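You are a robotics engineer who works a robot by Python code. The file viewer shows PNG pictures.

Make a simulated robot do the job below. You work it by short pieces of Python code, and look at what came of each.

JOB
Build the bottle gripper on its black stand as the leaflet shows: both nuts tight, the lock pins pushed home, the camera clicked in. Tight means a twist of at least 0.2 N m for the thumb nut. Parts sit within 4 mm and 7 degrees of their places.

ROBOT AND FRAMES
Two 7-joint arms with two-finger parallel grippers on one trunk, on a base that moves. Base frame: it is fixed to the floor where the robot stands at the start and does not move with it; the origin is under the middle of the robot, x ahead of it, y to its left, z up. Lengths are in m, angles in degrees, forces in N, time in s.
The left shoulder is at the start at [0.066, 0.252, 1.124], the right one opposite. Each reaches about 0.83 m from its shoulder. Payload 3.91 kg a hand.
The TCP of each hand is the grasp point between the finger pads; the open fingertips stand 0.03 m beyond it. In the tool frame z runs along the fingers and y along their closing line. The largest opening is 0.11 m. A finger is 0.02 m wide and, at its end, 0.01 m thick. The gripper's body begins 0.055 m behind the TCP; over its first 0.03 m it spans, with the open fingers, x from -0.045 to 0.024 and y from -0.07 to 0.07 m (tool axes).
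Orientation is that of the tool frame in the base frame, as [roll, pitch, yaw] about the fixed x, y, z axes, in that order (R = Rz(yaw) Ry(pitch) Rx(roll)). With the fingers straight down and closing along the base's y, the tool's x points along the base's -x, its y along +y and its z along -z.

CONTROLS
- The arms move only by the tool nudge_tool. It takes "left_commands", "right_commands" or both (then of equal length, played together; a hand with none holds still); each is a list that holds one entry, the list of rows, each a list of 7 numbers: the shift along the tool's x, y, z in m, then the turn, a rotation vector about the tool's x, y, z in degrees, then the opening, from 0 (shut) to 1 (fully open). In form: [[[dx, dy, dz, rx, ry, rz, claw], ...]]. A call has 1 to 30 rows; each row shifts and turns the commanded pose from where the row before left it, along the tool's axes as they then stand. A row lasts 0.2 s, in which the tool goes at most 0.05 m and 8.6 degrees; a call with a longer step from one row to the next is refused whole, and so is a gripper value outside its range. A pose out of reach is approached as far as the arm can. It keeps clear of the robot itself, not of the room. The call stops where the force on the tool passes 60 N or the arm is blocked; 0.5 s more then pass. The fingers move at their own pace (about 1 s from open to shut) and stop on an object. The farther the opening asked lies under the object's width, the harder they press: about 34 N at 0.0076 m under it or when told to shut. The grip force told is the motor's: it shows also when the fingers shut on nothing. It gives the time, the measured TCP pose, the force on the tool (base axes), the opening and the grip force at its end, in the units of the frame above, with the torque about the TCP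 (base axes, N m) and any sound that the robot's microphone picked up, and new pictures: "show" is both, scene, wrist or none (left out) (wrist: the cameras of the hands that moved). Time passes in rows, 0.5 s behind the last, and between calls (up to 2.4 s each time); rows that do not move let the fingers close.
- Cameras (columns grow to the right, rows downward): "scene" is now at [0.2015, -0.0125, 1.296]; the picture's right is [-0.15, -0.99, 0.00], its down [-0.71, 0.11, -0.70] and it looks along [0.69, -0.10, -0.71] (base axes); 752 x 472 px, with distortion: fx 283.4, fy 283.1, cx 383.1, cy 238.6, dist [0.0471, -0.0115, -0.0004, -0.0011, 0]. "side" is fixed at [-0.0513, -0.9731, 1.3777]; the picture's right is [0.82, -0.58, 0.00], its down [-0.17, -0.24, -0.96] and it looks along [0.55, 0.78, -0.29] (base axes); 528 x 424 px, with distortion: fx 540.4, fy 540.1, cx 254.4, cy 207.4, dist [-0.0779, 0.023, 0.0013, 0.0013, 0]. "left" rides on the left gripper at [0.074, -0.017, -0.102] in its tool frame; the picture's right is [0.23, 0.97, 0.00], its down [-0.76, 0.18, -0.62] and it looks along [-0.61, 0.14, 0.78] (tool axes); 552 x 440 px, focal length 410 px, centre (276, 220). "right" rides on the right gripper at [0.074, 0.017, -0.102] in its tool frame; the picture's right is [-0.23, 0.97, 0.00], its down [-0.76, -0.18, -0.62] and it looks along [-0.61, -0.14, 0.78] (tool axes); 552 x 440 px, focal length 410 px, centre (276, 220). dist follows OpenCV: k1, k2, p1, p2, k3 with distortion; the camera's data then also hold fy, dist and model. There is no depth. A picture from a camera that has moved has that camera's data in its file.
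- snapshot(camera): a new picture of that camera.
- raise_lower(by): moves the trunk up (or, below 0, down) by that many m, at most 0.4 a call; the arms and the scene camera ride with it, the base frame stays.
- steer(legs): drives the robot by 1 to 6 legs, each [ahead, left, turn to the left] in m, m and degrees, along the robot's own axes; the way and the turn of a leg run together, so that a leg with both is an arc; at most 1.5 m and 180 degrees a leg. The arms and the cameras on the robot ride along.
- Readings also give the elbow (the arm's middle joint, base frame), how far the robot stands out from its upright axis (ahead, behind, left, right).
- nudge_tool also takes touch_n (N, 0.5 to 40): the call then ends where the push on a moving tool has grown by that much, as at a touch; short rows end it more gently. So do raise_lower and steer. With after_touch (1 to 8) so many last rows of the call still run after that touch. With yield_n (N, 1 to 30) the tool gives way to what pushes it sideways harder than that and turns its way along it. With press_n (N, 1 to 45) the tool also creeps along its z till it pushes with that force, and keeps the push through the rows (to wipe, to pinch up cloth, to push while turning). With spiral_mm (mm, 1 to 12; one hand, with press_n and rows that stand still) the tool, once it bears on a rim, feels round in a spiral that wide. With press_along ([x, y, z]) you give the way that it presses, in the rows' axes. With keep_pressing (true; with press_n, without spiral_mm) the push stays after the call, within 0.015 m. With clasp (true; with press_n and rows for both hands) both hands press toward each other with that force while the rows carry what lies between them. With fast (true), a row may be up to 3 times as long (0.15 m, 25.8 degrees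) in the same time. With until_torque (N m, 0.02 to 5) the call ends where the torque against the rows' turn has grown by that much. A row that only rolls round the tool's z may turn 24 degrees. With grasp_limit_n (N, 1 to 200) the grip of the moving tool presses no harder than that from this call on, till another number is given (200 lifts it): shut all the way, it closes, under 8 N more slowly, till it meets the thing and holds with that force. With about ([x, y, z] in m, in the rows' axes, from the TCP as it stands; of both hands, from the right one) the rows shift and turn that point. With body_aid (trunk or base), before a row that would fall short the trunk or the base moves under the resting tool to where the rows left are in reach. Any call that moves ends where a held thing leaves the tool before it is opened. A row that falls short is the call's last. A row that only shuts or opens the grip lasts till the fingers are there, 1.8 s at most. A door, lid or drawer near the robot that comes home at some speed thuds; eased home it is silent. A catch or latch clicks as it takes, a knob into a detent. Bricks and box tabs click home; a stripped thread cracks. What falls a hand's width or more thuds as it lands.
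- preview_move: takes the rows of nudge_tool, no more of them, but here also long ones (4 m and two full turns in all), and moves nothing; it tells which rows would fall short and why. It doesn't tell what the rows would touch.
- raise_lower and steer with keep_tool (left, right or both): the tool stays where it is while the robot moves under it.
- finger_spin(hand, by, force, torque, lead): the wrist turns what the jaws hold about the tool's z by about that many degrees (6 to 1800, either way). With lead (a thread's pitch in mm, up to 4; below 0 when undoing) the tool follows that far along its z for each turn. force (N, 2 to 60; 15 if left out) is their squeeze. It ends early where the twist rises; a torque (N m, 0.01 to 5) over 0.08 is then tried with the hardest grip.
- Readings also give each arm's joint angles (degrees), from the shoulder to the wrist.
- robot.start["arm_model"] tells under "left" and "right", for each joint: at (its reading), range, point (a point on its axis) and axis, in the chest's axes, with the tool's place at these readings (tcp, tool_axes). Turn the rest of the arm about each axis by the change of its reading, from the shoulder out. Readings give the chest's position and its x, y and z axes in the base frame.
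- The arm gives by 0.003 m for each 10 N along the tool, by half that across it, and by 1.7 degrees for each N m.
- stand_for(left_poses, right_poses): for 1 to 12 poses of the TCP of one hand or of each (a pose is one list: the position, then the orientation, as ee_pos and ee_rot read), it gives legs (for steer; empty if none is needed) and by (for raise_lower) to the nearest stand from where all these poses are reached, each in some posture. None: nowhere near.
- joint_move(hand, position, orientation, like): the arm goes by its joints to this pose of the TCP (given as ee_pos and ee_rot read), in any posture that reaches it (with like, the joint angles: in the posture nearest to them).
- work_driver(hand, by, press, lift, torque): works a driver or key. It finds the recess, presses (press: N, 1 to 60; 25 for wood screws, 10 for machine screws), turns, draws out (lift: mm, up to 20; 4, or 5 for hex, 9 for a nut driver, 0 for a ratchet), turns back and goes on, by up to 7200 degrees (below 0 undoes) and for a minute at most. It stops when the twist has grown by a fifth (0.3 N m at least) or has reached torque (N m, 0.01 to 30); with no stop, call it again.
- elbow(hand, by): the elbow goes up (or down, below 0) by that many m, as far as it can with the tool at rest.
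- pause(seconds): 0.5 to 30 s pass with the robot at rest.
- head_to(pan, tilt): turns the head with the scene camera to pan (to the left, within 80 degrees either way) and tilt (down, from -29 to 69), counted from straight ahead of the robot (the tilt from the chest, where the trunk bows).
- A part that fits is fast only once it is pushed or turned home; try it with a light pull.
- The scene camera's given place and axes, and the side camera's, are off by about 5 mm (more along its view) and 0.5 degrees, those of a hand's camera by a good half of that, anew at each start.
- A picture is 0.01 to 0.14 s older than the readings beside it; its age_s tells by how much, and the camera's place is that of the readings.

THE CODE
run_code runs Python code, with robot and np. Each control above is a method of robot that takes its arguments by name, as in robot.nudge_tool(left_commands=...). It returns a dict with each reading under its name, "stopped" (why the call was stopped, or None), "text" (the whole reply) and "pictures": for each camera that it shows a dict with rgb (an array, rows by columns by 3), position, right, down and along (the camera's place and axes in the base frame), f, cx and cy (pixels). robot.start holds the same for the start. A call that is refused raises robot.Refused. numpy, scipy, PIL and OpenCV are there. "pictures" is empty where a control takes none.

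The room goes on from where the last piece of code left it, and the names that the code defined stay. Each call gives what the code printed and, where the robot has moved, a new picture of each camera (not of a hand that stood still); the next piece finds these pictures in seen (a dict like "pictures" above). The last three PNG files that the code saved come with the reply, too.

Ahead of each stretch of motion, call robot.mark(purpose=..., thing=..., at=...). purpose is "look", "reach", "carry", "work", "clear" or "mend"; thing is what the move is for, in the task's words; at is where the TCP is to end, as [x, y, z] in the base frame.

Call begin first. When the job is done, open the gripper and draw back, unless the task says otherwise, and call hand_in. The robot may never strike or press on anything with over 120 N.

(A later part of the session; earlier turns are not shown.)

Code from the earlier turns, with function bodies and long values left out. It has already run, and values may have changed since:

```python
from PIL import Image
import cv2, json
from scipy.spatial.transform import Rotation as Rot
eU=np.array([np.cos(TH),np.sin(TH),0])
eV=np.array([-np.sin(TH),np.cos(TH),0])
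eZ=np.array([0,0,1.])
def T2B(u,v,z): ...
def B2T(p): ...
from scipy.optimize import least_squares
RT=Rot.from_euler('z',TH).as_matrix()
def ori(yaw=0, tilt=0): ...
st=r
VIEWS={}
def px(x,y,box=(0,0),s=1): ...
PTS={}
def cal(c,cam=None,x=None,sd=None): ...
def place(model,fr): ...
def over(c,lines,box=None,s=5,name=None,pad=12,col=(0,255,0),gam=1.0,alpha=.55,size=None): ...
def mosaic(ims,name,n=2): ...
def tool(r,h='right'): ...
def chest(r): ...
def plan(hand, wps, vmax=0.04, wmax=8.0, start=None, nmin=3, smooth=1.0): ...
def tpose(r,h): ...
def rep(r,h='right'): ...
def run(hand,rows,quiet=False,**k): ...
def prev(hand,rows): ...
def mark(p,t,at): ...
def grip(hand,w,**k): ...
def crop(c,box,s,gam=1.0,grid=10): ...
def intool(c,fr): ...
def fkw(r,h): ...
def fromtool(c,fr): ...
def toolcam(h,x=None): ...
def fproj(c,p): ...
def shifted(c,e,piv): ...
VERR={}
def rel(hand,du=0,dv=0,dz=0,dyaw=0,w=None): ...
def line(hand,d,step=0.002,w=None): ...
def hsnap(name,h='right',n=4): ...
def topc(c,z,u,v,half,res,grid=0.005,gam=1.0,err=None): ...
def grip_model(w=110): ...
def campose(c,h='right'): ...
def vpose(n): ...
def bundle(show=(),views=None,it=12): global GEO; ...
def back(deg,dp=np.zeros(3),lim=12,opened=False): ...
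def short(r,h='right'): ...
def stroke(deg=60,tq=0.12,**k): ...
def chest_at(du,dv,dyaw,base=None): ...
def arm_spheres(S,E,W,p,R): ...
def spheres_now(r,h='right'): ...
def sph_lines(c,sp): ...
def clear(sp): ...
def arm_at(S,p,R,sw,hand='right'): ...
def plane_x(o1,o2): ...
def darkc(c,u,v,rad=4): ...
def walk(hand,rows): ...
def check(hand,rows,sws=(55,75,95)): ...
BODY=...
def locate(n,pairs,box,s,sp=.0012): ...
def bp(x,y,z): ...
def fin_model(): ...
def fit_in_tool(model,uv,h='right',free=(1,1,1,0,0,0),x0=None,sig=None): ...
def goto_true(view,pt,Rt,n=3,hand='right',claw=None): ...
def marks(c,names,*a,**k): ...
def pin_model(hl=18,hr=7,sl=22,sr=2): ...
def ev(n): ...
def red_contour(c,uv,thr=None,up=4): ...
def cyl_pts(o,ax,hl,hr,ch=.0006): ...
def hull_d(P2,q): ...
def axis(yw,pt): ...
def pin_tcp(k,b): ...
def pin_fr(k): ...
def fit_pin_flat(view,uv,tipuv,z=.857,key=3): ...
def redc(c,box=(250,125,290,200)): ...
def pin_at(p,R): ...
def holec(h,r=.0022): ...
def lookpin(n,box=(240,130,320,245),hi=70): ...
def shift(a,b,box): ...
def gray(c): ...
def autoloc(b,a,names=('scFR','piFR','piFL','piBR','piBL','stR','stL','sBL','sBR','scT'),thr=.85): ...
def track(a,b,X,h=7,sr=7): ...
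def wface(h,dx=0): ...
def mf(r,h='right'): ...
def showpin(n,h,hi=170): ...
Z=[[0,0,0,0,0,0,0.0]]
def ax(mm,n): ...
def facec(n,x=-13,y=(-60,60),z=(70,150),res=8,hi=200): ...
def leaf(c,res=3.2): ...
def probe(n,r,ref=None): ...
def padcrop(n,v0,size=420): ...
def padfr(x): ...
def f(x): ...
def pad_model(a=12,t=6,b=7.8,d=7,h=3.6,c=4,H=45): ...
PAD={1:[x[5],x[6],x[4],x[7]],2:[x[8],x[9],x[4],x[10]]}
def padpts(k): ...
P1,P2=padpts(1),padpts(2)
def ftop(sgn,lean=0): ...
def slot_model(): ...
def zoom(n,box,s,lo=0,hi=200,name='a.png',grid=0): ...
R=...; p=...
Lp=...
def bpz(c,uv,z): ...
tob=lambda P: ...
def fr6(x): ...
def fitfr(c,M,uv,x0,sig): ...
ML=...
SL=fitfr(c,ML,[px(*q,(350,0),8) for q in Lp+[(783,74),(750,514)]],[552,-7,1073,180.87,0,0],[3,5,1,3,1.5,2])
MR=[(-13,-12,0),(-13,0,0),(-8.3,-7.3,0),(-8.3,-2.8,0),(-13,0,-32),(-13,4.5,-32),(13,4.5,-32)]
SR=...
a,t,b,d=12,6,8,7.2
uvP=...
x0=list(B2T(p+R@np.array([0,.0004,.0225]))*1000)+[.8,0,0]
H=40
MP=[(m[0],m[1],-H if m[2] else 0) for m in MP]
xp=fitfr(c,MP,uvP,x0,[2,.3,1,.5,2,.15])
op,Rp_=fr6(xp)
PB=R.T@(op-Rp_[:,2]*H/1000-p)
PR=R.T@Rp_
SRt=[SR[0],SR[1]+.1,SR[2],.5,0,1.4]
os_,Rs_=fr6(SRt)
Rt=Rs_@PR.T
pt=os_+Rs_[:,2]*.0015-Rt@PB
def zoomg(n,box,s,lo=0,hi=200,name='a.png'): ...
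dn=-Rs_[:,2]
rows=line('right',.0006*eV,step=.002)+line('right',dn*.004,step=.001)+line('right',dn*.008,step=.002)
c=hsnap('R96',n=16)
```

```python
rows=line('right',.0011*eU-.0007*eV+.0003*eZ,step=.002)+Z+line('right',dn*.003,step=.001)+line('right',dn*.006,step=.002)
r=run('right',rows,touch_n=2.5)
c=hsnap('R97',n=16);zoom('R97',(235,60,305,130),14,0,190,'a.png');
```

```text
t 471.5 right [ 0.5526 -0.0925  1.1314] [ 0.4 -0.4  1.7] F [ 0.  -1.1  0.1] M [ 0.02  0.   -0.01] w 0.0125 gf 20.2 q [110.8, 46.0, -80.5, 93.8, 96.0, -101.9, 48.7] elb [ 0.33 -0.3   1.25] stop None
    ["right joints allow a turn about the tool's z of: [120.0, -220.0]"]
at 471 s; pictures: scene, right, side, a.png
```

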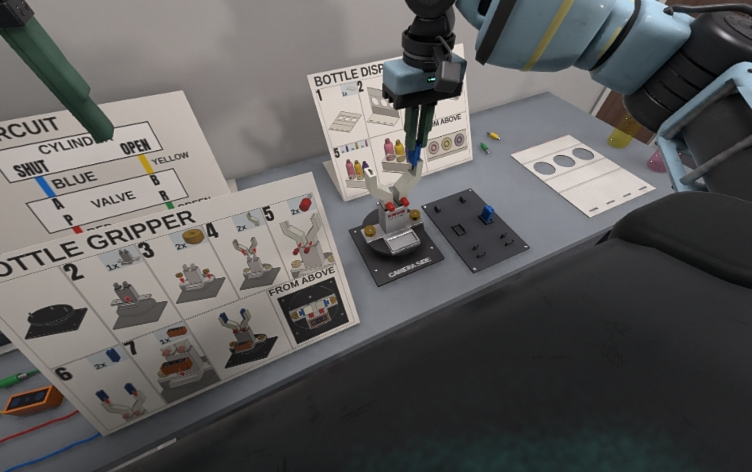

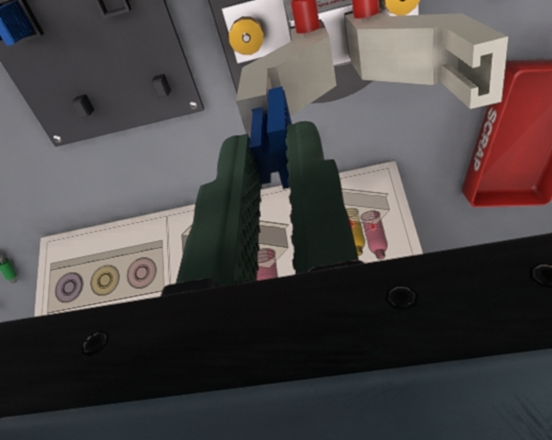

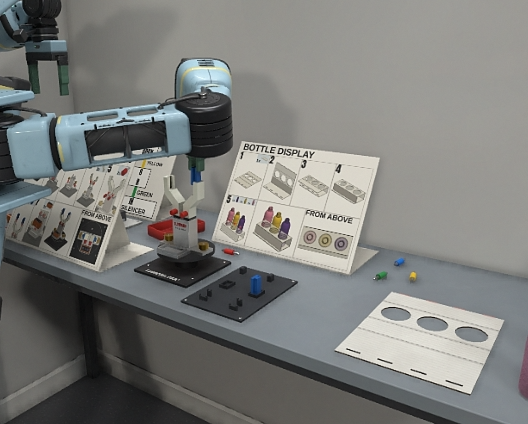

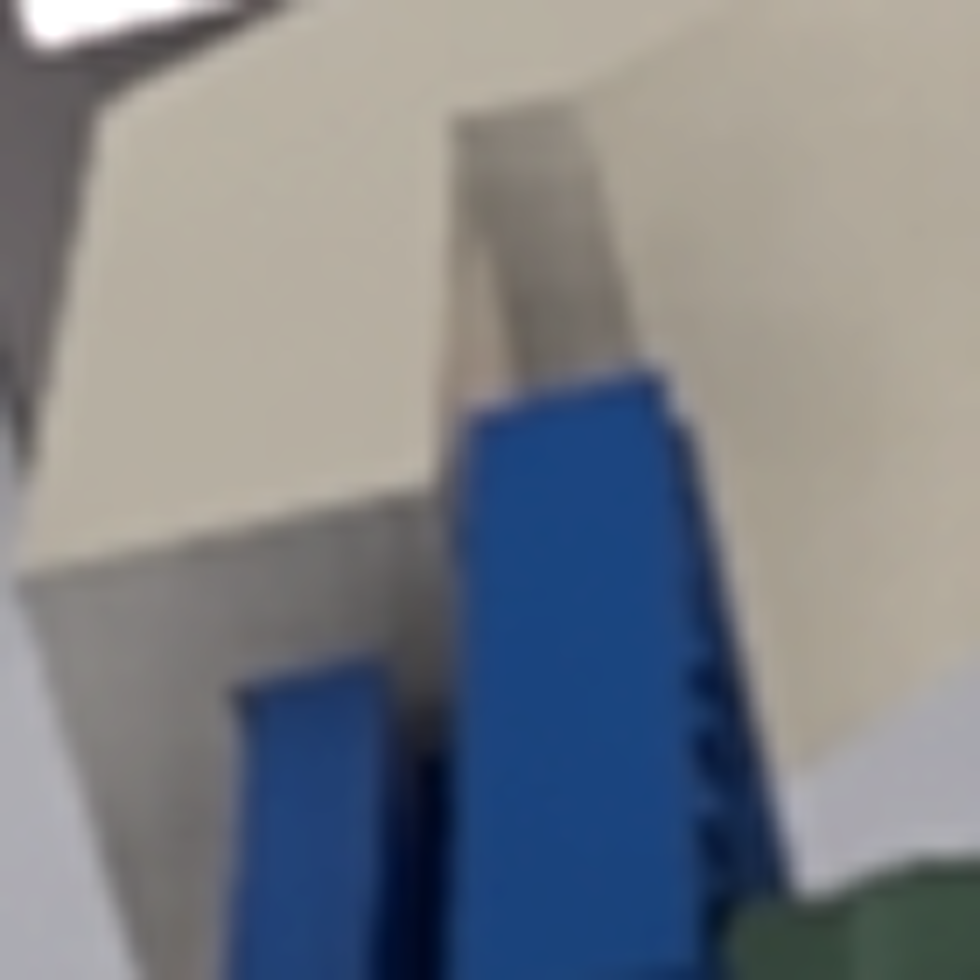

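```python
rows=line('right',dn*.019,step=.004)+line('right',dn*.010,step=.002)
r=run('right',rows,touch_n=12)
c=hsnap('R98',n=8);zoom('R98',(200,20,400,220),5,0,190,'a.png');
print('pad',shift('R94','R98',(255,160,290,195)))
```

```text
t 473.7 right [ 0.552  -0.0915  1.1079] [ 0.3 -0.3  1.7] F [-0.5 -1.3 10.5] M [0.02 0.03 0.03] w 0.0125 gf 19.6 q [108.2, 46.6, -81.0, 95.0, 94.1, -99.5, 48.8] elb [ 0.33 -0.31  1.24] stop None
    ["right joints allow a turn about the tool's z of: [120.0, -220.0]"]
pad [-0.22  0.75]
at 474 s; pictures: scene, right, side, a.png
```

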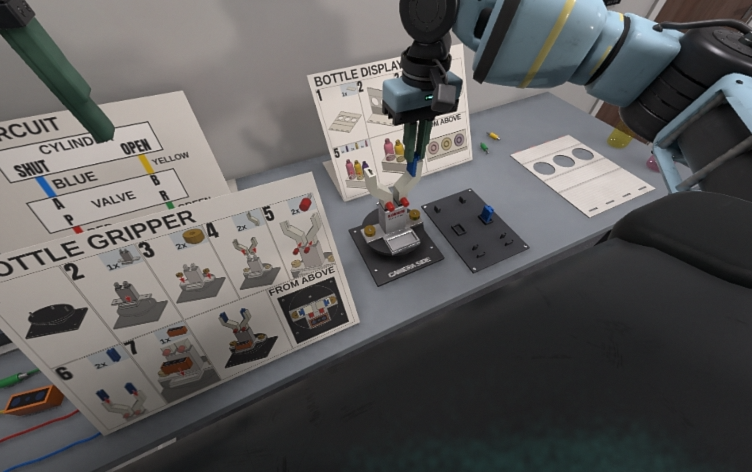

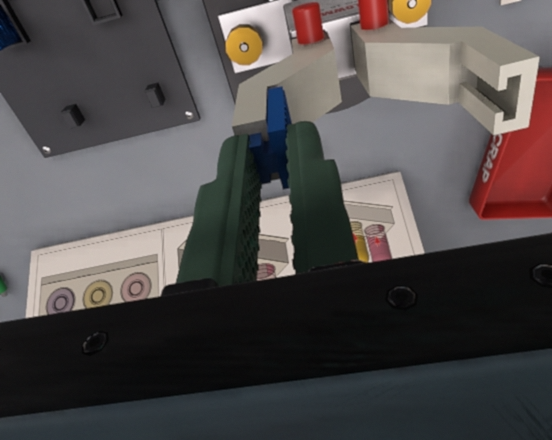

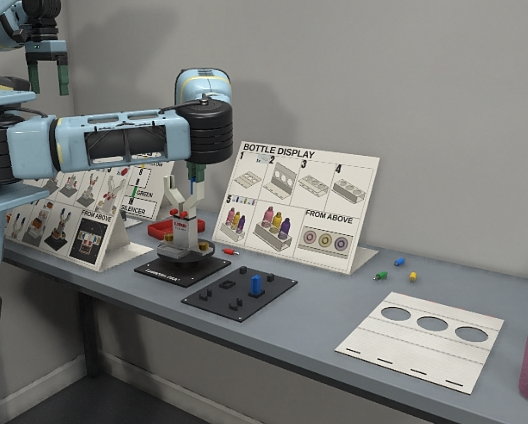

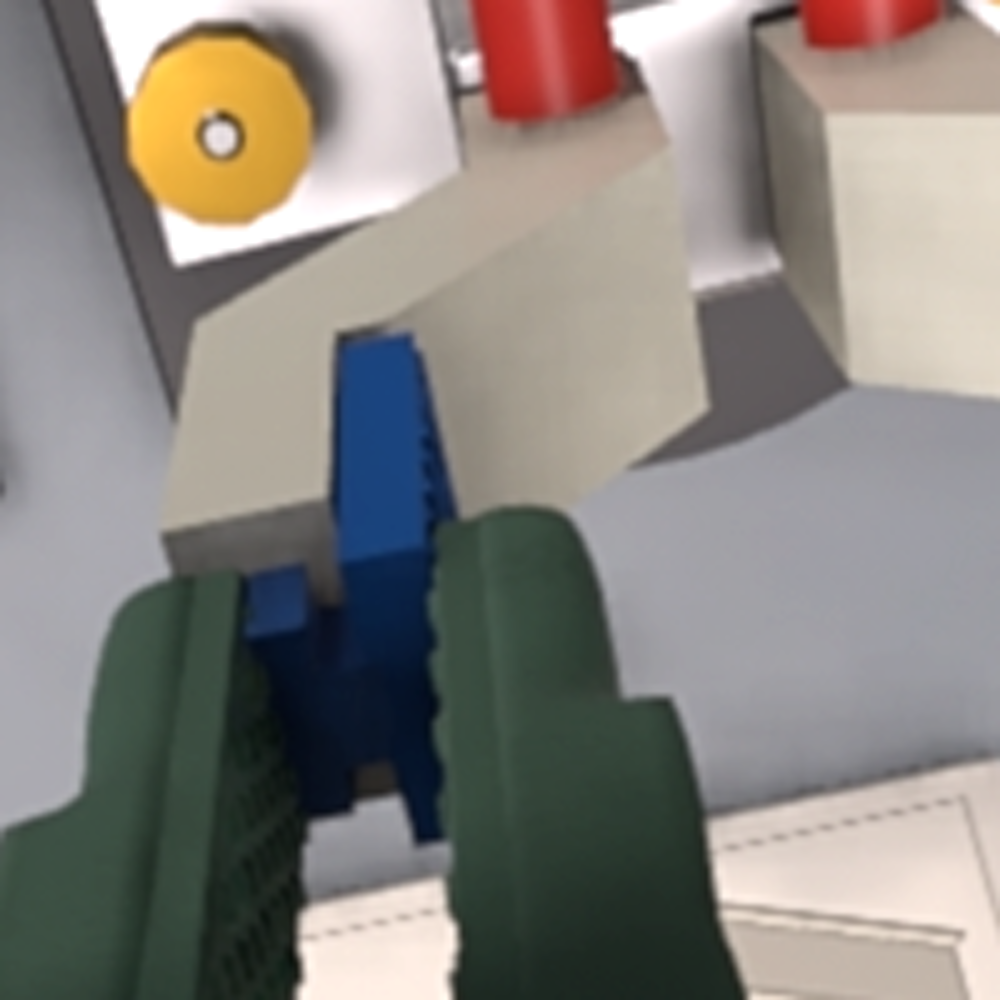

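```python
r=run('right',line('right',-dn*.0066,step=.0025)+Z*4);print(mf(r))
c=hsnap('R99',n=8)
Image.fromarray(np.hstack([zoom(n,(220,60,330,200),6,0,190,None) for n in('R98','R99')])).save('a.png')
```

```text
t 475.2 right [ 0.5527 -0.0916  1.1078] [ 0.3 -0.6  1.8] F [ 0.8 -0.8  0.2] M [0.   0.01 0.  ] w 0.0125 gf 20.1 q [108.4, 46.5, -80.9, 94.9, 94.3, -99.9, 48.9] elb [ 0.33 -0.3   1.24] stop None
    ['left_mean force: [-0.11, 0.19, 0.04]', 'right_mean force: [0.0, -0.23, -0.08]', "right joints allow a turn about the tool's z of: [120.0, -220.0]"]
[-0.0783 -0.2163 -0.08  ]
at 475 s; pictures: scene, side, a.png
```

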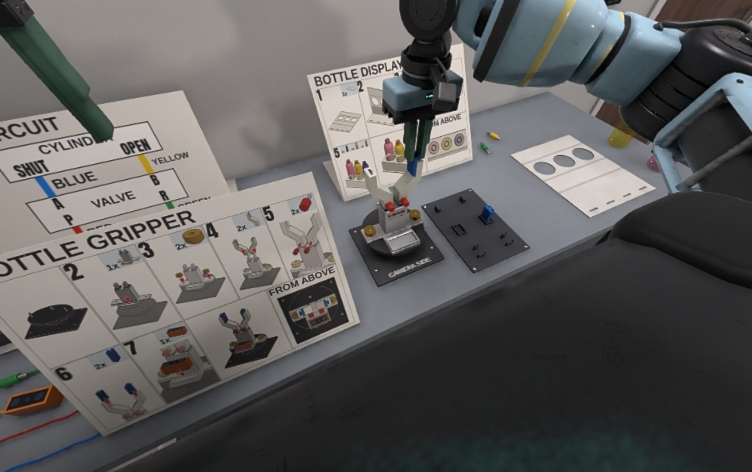

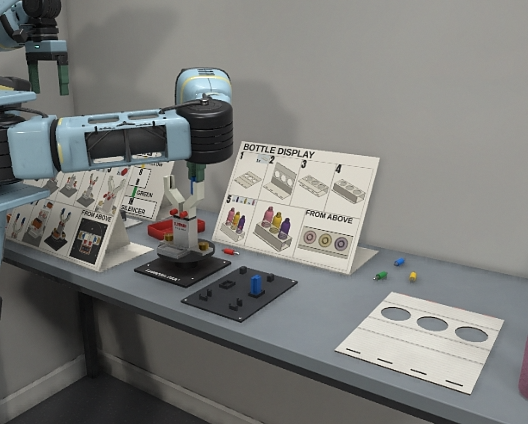

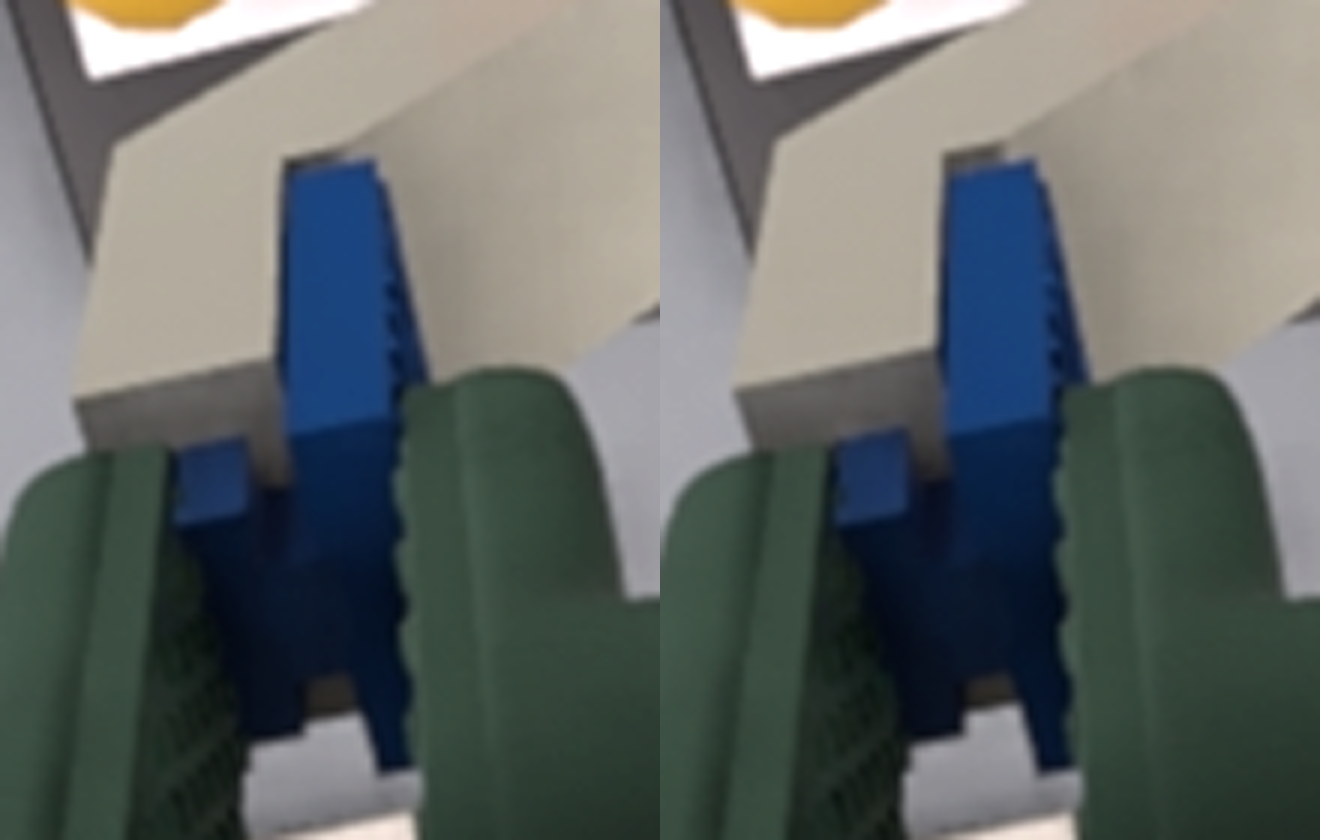

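```python
r=run('right',line('right',dn*.013,step=.003)+Z*3);F=mf(r);print(F,[l for l in r['text'].split('\n') if 'sound' in l or 'click' in l])
c=hsnap('R100',n=8)
r=run('right',line('right',-dn*(F[2]-.5)/1900,step=.003)+line('right',.002*eV,step=.002)+Z*3);print(mf(r))
c=hsnap('R101',n=8)
Image.fromarray(np.hstack([zoom(n,(220,0,330,200),5,0,190,None) for n in('R100','R101')])).save('a.png')
```

```text
t 476.9 right [ 0.5522 -0.0918  1.1058] [ 0.2 -0.1  1.5] F [-0.7 -4.1 21.6] M [-0.05 -0.    0.02] w 0.0125 gf 20.3 q [107.8, 46.6, -80.7, 95.0, 93.6, -99.5, 48.8] elb [ 0.33 -0.31  1.24] stop None
    ['left_mean force: [0.07, -0.04, -0.02]', 'right_mean force: [0.49, -4.02, 22.17]', "right joints allow a turn about the tool's z of: [120.0, -220.0]"]
[-0.9076 -3.9467 22.17  ] []
t 479.0 right [ 0.5531 -0.0899  1.1067] [ 0.4 -0.4  1.4] F [ 1.1 -1.3  0.6] M [-0.04 -0.01 -0.01] w 0.0124 gf 19.8 q [108.0, 46.4, -80.6, 95.1, 93.9, -100.0, 49.2] elb [ 0.33 -0.3   1.24] stop None
    ['left_mean force: [-0.02, 0.01, -0.02]', 'right_mean force: [0.78, -0.68, 0.8]', "right joints allow a turn about the tool's z of: [120.0, -220.0]"]
[ 0.502  -0.9049  0.8   ]
at 479 s; pictures: scene, side, a.png
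```

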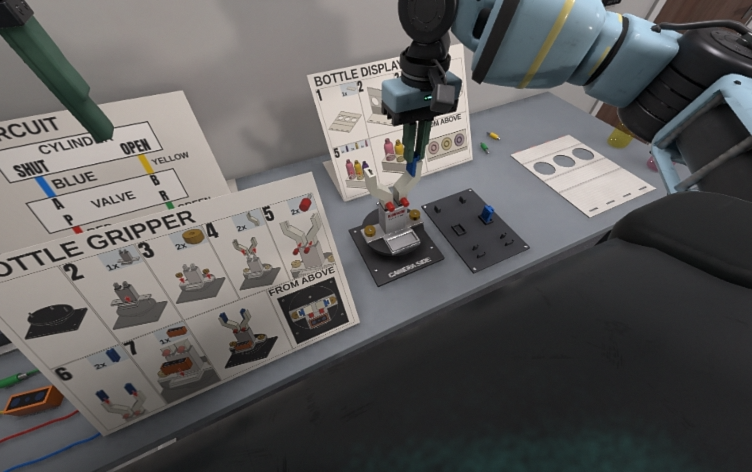

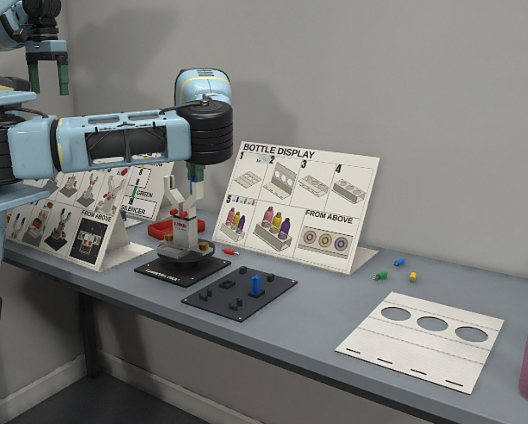

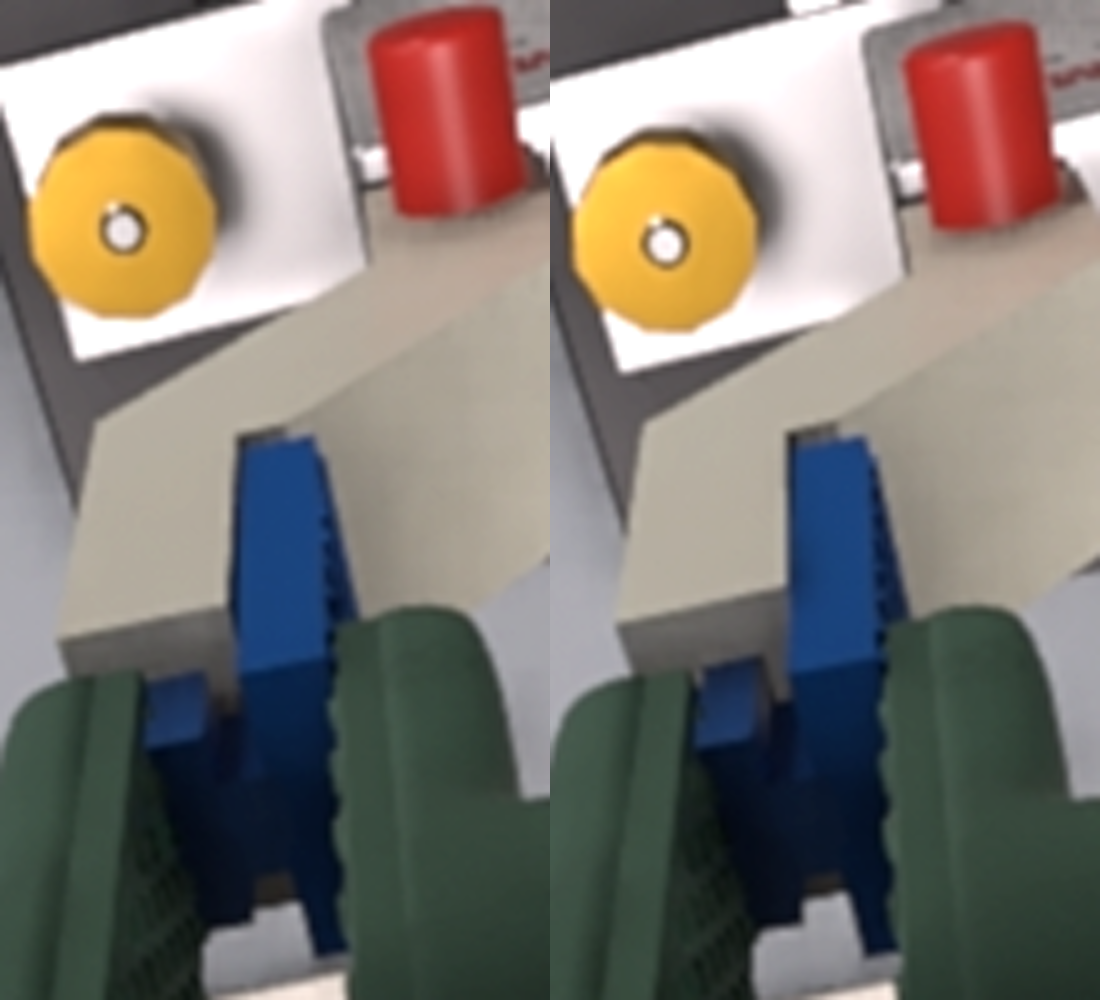

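```python
p0,R0=tool(st,'right')
mark('clear','first blue pad',p0+.03*eZ)
r=grip('right',.024,quiet=True)
o2,R2=padfr(PAD[2]);g2=o2+R2@np.array([.0005,-.0006,.0228]);RP=ori(1.2,0)
mark('reach','second blue pad',g2)
rows=plan('right',[(p0+.035*eZ,None,.028),(T2B(.525,-.235,1.11),RP,.03),(g2+.025*eZ,RP,.03)],vmax=.032,smooth=.7)
print([B2T(p).round(3) for p,R in walk('right',rows)])
r=run('right',rows);c=hsnap('R102',n=6)
over(c,place(pad_model(12,6,8,7.2,4,H=40),padfr(PAD[2])),box=(130,40,430,300),s=4,name='a.png',gam=.7,alpha=.4);print(fproj(cal(c),np.array([PTS['scT2'],PTS['scT']])))
```

```text
[array([ 0.553, -0.089,  1.116]), array([ 0.552, -0.093,  1.132]), array([ 0.548, -0.114,  1.136]), array([ 0.543, -0.143,  1.13 ]), array([ 0.537, -0.172,  1.124]), array([ 0.532, -0.2  ,  1.118]), array([ 0.526, -0.227,  1.109]), array([ 0.523, -0.243,  1.087]), array([ 0.521, -0.252,  1.059]), array([ 0.518, -0.262,  1.03 ]), array([ 0.516, -0.271,  1.002]), array([ 0.513, -0.281,  0.973]), array([ 0.512, -0.287,  0.954]), array([ 0.511, -0.29 ,  0.945])]
t 483.6 right [ 0.5087 -0.2895  0.945 ] [ 0.9 -0.3  0.4] F [-0.9  0.8  0.4] M [-0.01 -0.01 -0.02] w 0.0305 gf 0.0 q [93.0, 70.1, -88.6, 93.3, 85.6, -79.7, 22.7] elb [ 0.22 -0.39  1.19] stop None
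    ["right joints allow a turn about the tool's z of: [150.0, -190.0]"]
[[259.3987 260.5594]
 [488.1108 222.0755]]
at 484 s; pictures: scene, right, side, a.png
```

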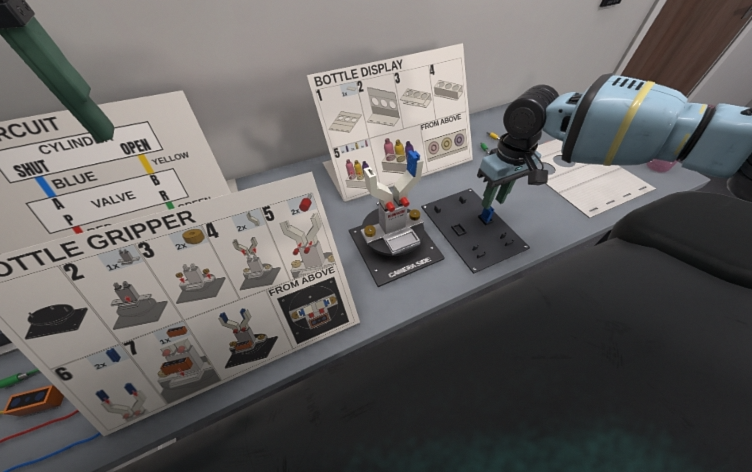

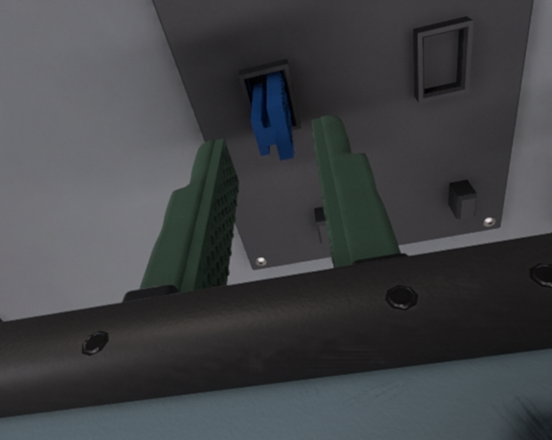

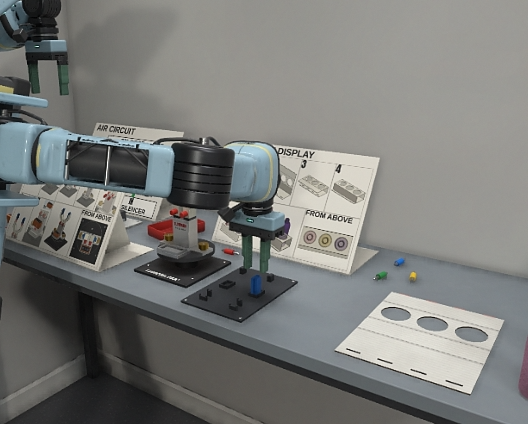

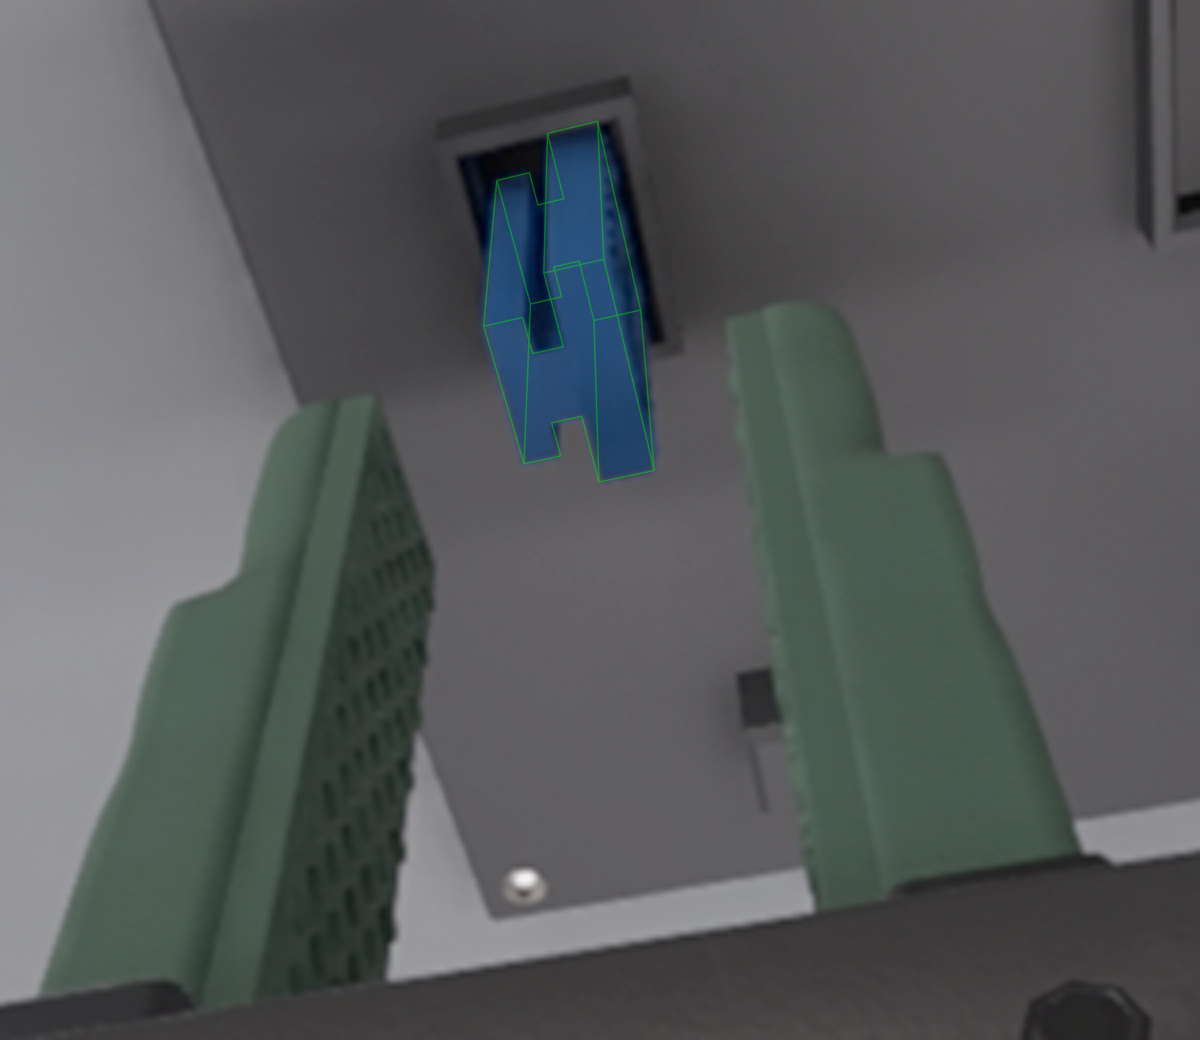

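```python
VERR['R102']=np.zeros(6)
r=run('right',goto_true('R102',g2,RP,n=4,claw=.022),touch_n=4,quiet=True)
r=grip('right',0,grasp_limit_n=22);c=hsnap('R103',n=6)
print('pad vs first',shift('R93','R103',(255,160,290,195)))
SLt=[SL[0],SL[1]-.1,SL[2],180.5,0,1.0];os_,Rs_=fr6(SLt);Rt=Rs_@PR.T
pt=os_+Rs_[:,2]*.005-Rt@PB
p0,R0=tool(st,'right')
mark('carry','second blue pad',pt-.037*eZ)
rows=plan('right',[(p0+.035*eZ,None,None),(T2B(.50,-.23,1.09),ori(75,0),None),(T2B(.505,-.10,1.175),ori(150,0),None),(pt+.012*eZ,Rt,None),(pt,Rt,None)],vmax=.03,smooth=.8)
print([B2T(p).round(3) for p,R in walk('right',rows)],check('right',rows));prev('right',rows)
if abs(st['right_grip_width']-.0125)<.001:
    r=run('right',rows);c=hsnap('R104',n=16);zoom('R104',(235,60,305,130),14,0,190,'a.png');print('pad vs first',shift('R94','R104',(255,110,285,150)))
```

```text
t 485.9 right [ 0.5107 -0.2912  0.9202] [ 1.4 -0.1 -0. ] F [0.6 0.6 0.2] M [-0.04 -0.02  0.  ] w 0.0123 gf 21.0 q [90.4, 68.9, -89.2, 91.8, 83.9, -76.7, 22.3] elb [ 0.23 -0.38  1.18] stop None
    ['left_mean force: [-0.02, 0.33, -0.29]', 'right_mean force: [-0.07, -0.15, 0.1]', "right joints allow a turn about the tool's z of: [150.0, -190.0]"]
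pad vs first [-0.1  0.2]
[array([ 0.511, -0.291,  0.93 ]), array([ 0.511, -0.29 ,  0.948]), array([ 0.51 , -0.286,  0.967]), array([ 0.509, -0.279,  0.982]), array([ 0.507, -0.272,  0.996]), array([ 0.506, -0.266,  1.011]), array([ 0.505, -0.259,  1.026]), array([ 0.504, -0.253,  1.04 ]), array([ 0.503, -0.246,  1.055]), array([ 0.502, -0.239,  1.069]), array([ 0.501, -0.232,  1.084]), array([ 0.5  , -0.222,  1.095]), array([ 0.501, -0.208,  1.104]), array([ 0.501, -0.194,  1.113]), array([ 0.502, -0.18 ,  1.122]), array([ 0.502, -0.167,  1.131]), array([ 0.503, -0.153,  1.141]), array([ 0.504, -0.139,  1.15 ]), array([ 0.504, -0.125,  1.159]), array([ 0.505, -0.111,  1.168]), array([ 0.509, -0.094,  1.172]), array([ 0.52 , -0.071,  1.169]), array([ 0.533, -0.047,  1.165]), array([ 0.545, -0.023,  1.159]), array([ 0.552, -0.009,  1.154]), array([ 0.553, -0.008,  1.145])] {'grip': 0.068, 'disp': 0.213, 'air': 0.381, 'wall': 0.313}
26 every row is in reach
t 491.6 right [ 0.5532 -0.0071  1.144 ] [179.9  -0.7   1.1] F [-0.5 -1.2  0. ] M [-0.   -0.01 -0.01] w 0.0122 gf 21.9 q [113.6, 34.2, -82.4, 92.1, 96.0, -102.4, -121.1] elb [ 0.37 -0.25  1.27] stop None
    ["right joints allow a turn about the tool's z of: [290.0, -50.0]"]
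pad vs first [-0.02  0.23]
at 492 s; pictures: scene, right, side, a.png
```

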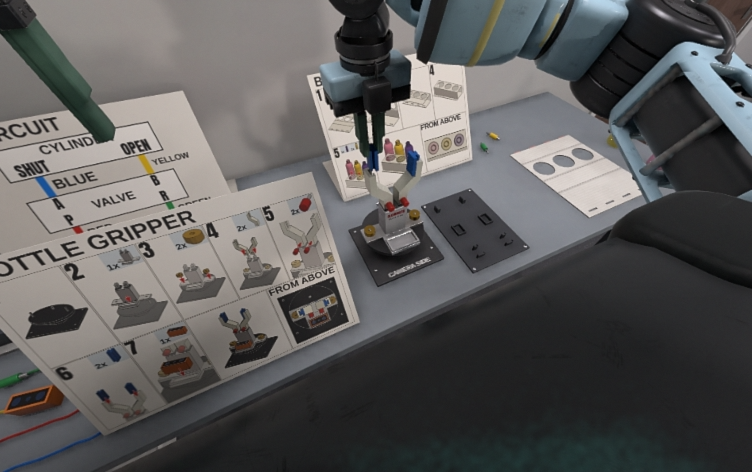

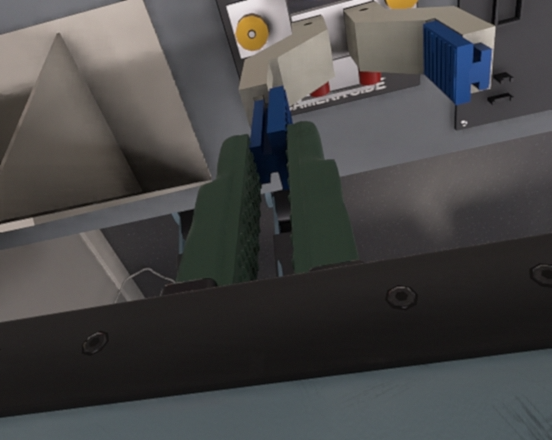

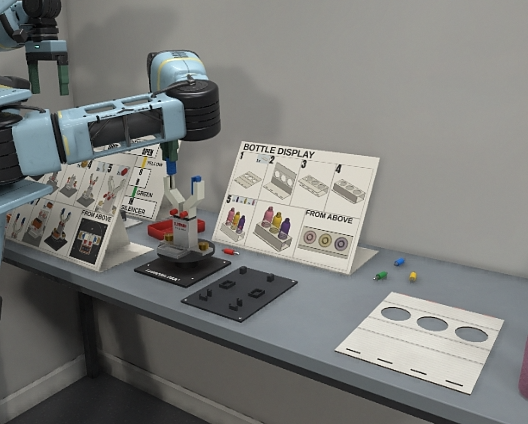

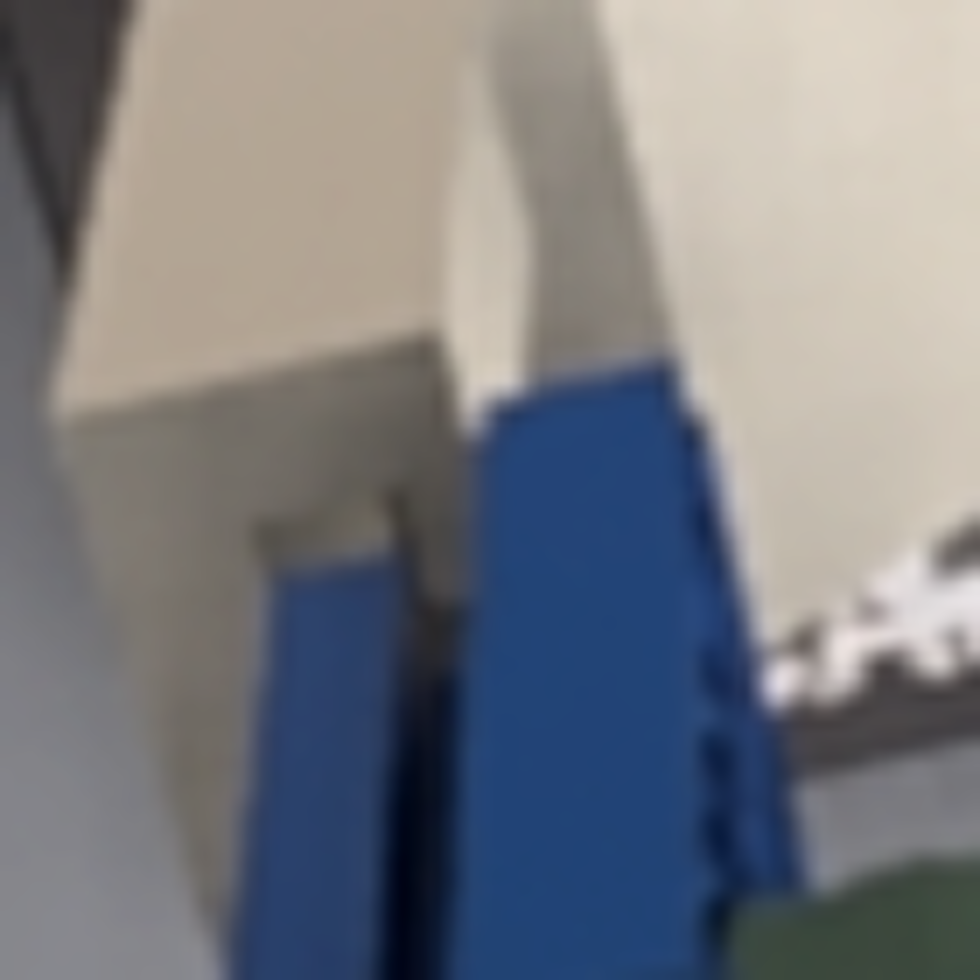

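```python
p0,R0=tool(st,'right');dn=-(R0@PR)[:,2]
mark('work','second blue pad',p0+dn*.0365)
rows=line('right',-.0007*R0[:,1]+dn*.0015,step=.002)+line('right',dn*.005,step=.00125)+line('right',dn*.006,step=.002)
r=run('right',rows,touch_n=2.5)
c=hsnap('R105',n=16);zoom('R105',(235,60,305,130),14,0,190,'a.png');
```

```text
t 493.5 right [ 0.5535 -0.0062  1.1386] [179.9  -0.7   1.1] F [-0.1 -0.3 -0.3] M [ 0.02 -0.02  0.02] w 0.0122 gf 21.4 q [113.0, 34.2, -82.5, 92.2, 95.5, -102.1, -120.9] elb [ 0.37 -0.25  1.27] stop stopped in row 7 (right hand): the force on the tool changed by as much as was asked; the commanded pose now lies on the row's line, as far along as the tool got
    ["right joints allow a turn about the tool's z of: [290.0, -50.0]", "stopped in row 7 (right hand): the force on the tool changed by as much as was asked; the commanded pose now lies on the row's line, as far along as the tool got"]
at 493 s; pictures: scene, right, side, a.png
```

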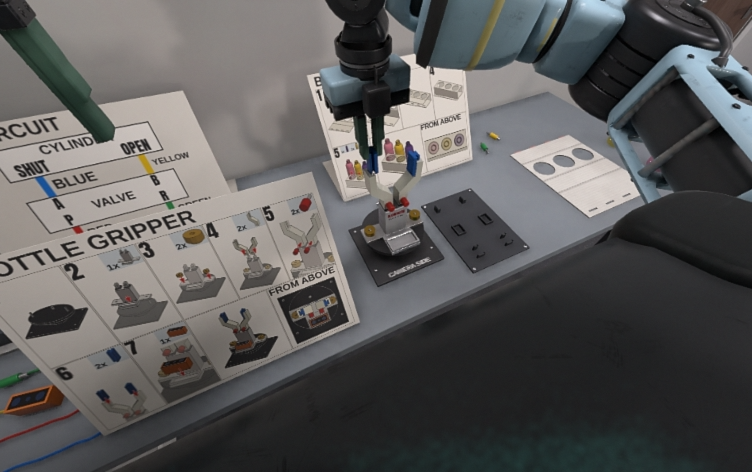

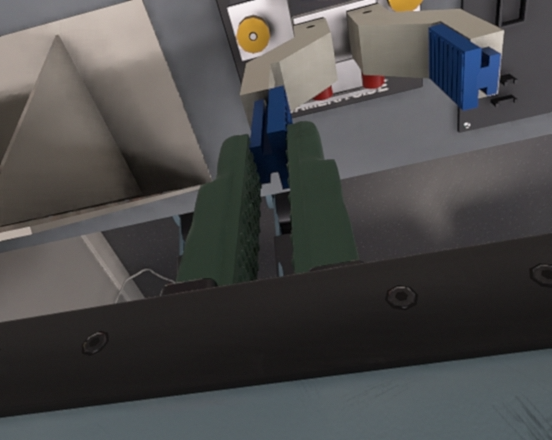

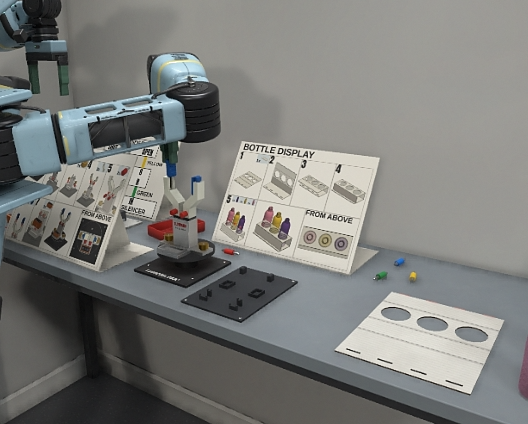

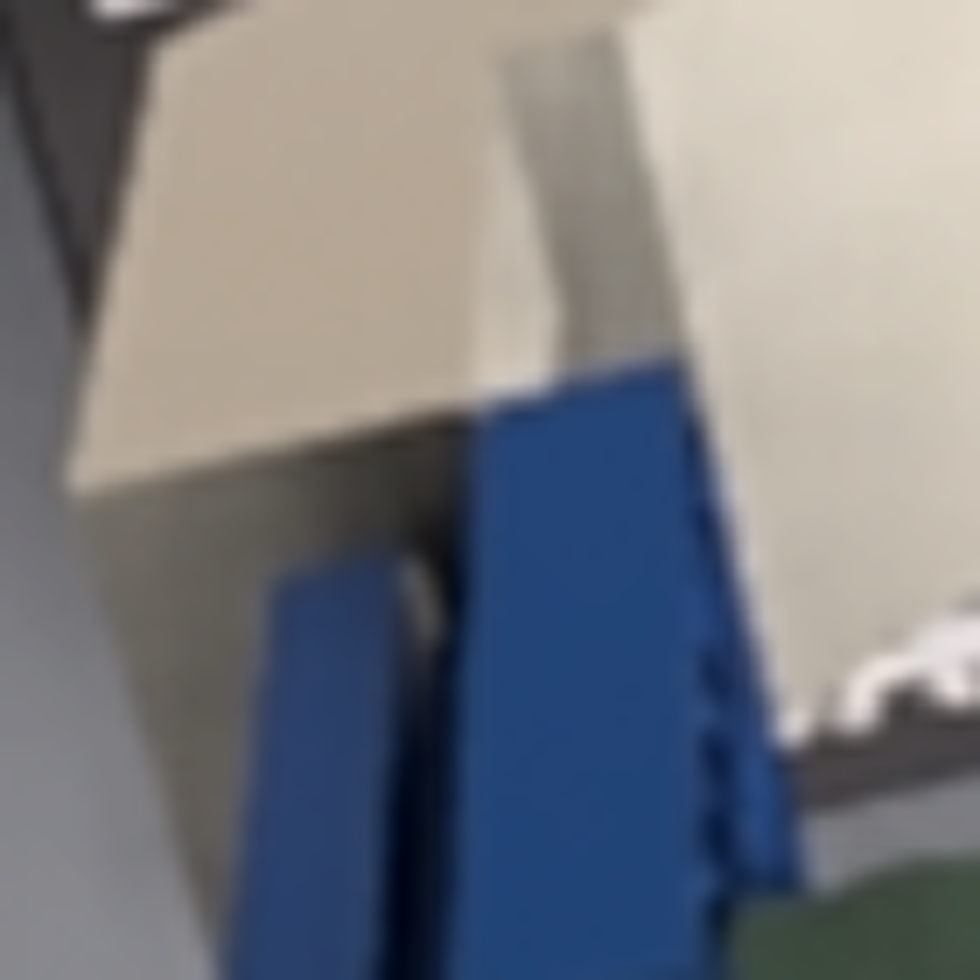

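```python
p0,R0=tool(st,'right')
rows=line('right',-.0009*R0[:,0]+.0001*R0[:,1]+.0003*eZ,step=.002)+Z+line('right',dn*.003,step=.001)+line('right',dn*.006,step=.002)
r=run('right',rows,touch_n=2.5)
if not r['stopped']:
    r=run('right',line('right',dn*.02,step=.004)+line('right',dn*.008,step=.002),touch_n=8)
c=hsnap('R106',n=12);zoom('R106',(220,40,330,200),6,0,190,'a.png');
```

```text
t 495.4 right [ 0.5532 -0.0063  1.131 ] [179.9  -0.7   1.1] F [-0.3 -0.5  0.3] M [-0.   -0.01 -0.03] w 0.0122 gf 20.7 q [112.1, 34.6, -82.7, 93.0, 94.9, -101.4, -120.7] elb [ 0.37 -0.25  1.26] stop None
    ["right joints allow a turn about the tool's z of: [290.0, -50.0]"]
t 498.0 right [ 0.5514 -0.0068  1.1072] [179.9  -0.6   1.1] F [-1.   0.1  0.5] M [-0.01  0.04 -0.02] w 0.0122 gf 21.1 q [109.7, 35.1, -83.2, 94.0, 92.9, -99.6, -120.5] elb [ 0.37 -0.25  1.25] stop stopped in row 9 (right hand): the force on the tool changed by as much as was asked; the commanded pose now lies on the row's line, as far along as the tool got
    ["right joints allow a turn about the tool's z of: [290.0, -50.0]", "stopped in row 9 (right hand): the force on the tool changed by as much as was asked; the commanded pose now lies on the row's line, as far along as the tool got"]
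at 498 s; pictures: scene, right, side, a.png
```

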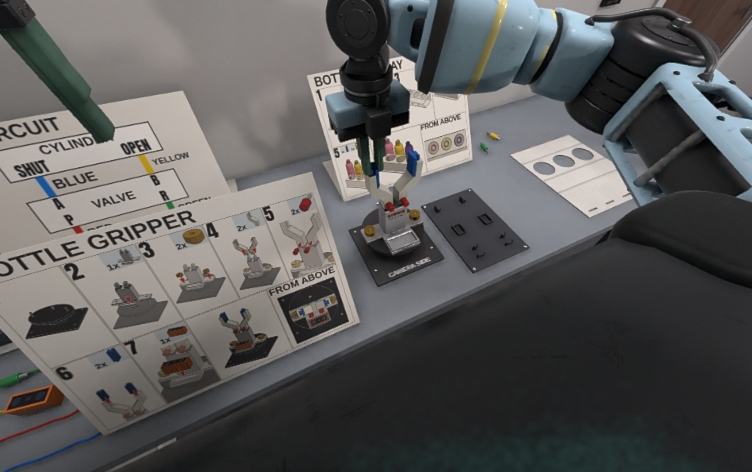

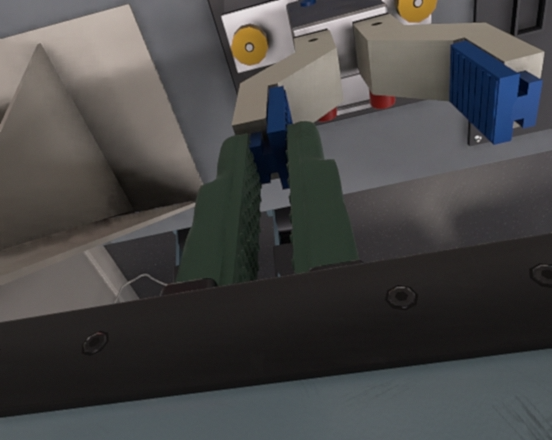

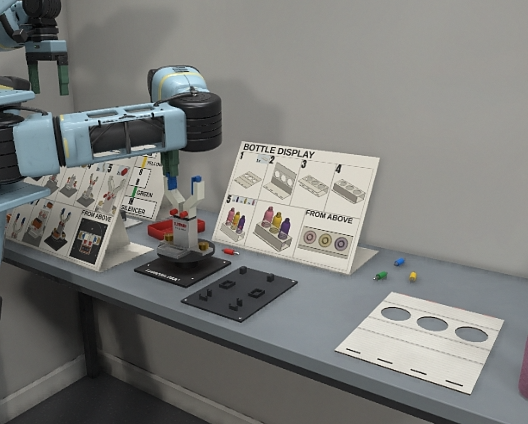

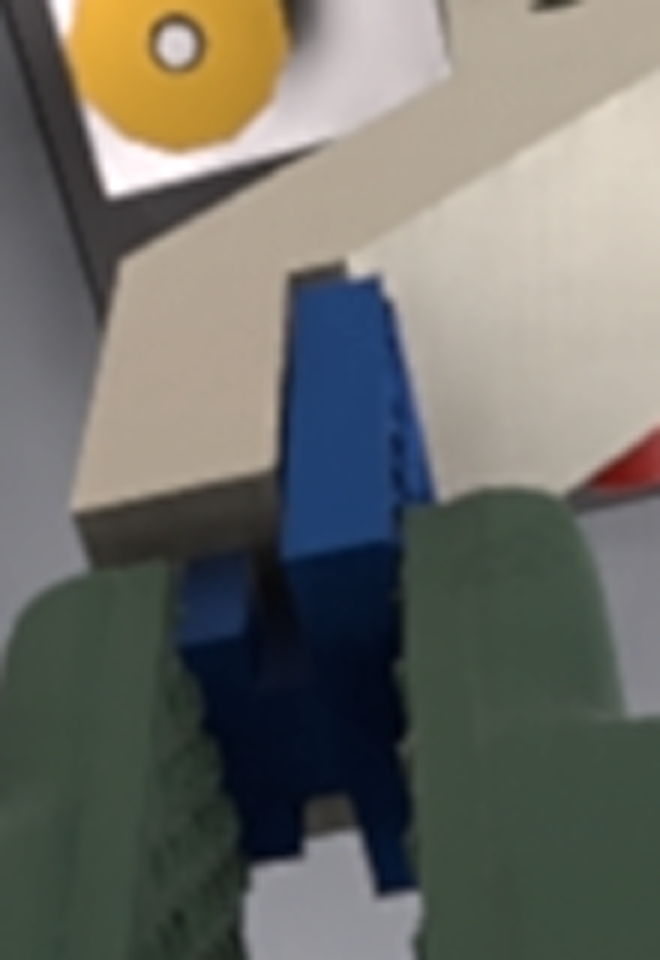

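```python
p0,R0=tool(st,'right')
mark('clear','second blue pad',p0+.04*eZ)
r=grip('right',.024,quiet=True)
c=hsnap('R107',n=6)
c=hsnap('L5','left',n=10);zoom('L5',(0,0,552,440),2,0,230,'a.png')
ims=[]
for n,c in VIEWS.items():
    P=T2B(.487,.605,.87);cc=cal(ev(n));uv=fproj(cc,P[None])[0];H_,W_=c['rgb'].shape[:2];d=P-np.array(c['position'])
    if n[0] in 'LS' and 0<uv[0]<W_ and 0<uv[1]<H_ and d@np.array(c['along'])>0:
        k=c['f']/np.linalg.norm(d);h=k*.085;s=440/(2*h)
        M=np.array([[s,0,-(uv[0]-h)*s],[0,s,-(uv[1]-h)*s]]);im=cv2.warpAffine(np.asarray(c['rgb']).astype(np.float32),M,(440,440),flags=cv2.INTER_CUBIC)
        im=(np.clip(im/200,0,1)**.7*255).astype(np.uint8);cv2.putText(im,n,(4,14),0,.5,(255,255,0),1);ims.append(im);print(n,uv.round(),round(k/1000,2))
mosaic(ims,'b.png',3);short(st,'left') if 'short' in globals() else None
```

```text
S1 [266. 249.] 0.35
S4 [306. 264.] 0.34
L2 [494.  56.] 0.67
S7 [ 48. 402.] 0.37
S9 [189. 378.] 0.45
S11 [142. 386.] 0.42
S12 [ 37. 402.] 0.37
L4 [498.  64.] 0.66
S13 [ 38. 401.] 0.37
S14 [ 38. 401.] 0.37
L5 [498.  65.] 0.66
498.6 [0.4574 0.3147 1.2956] [ 0.2 -0.  -0. ] F [ 0.3 -0.1  0.7] M [-0.01  0.   -0.01] w 0.11 0.1
at 499 s; pictures: scene, right, side, a.png, b.png
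```

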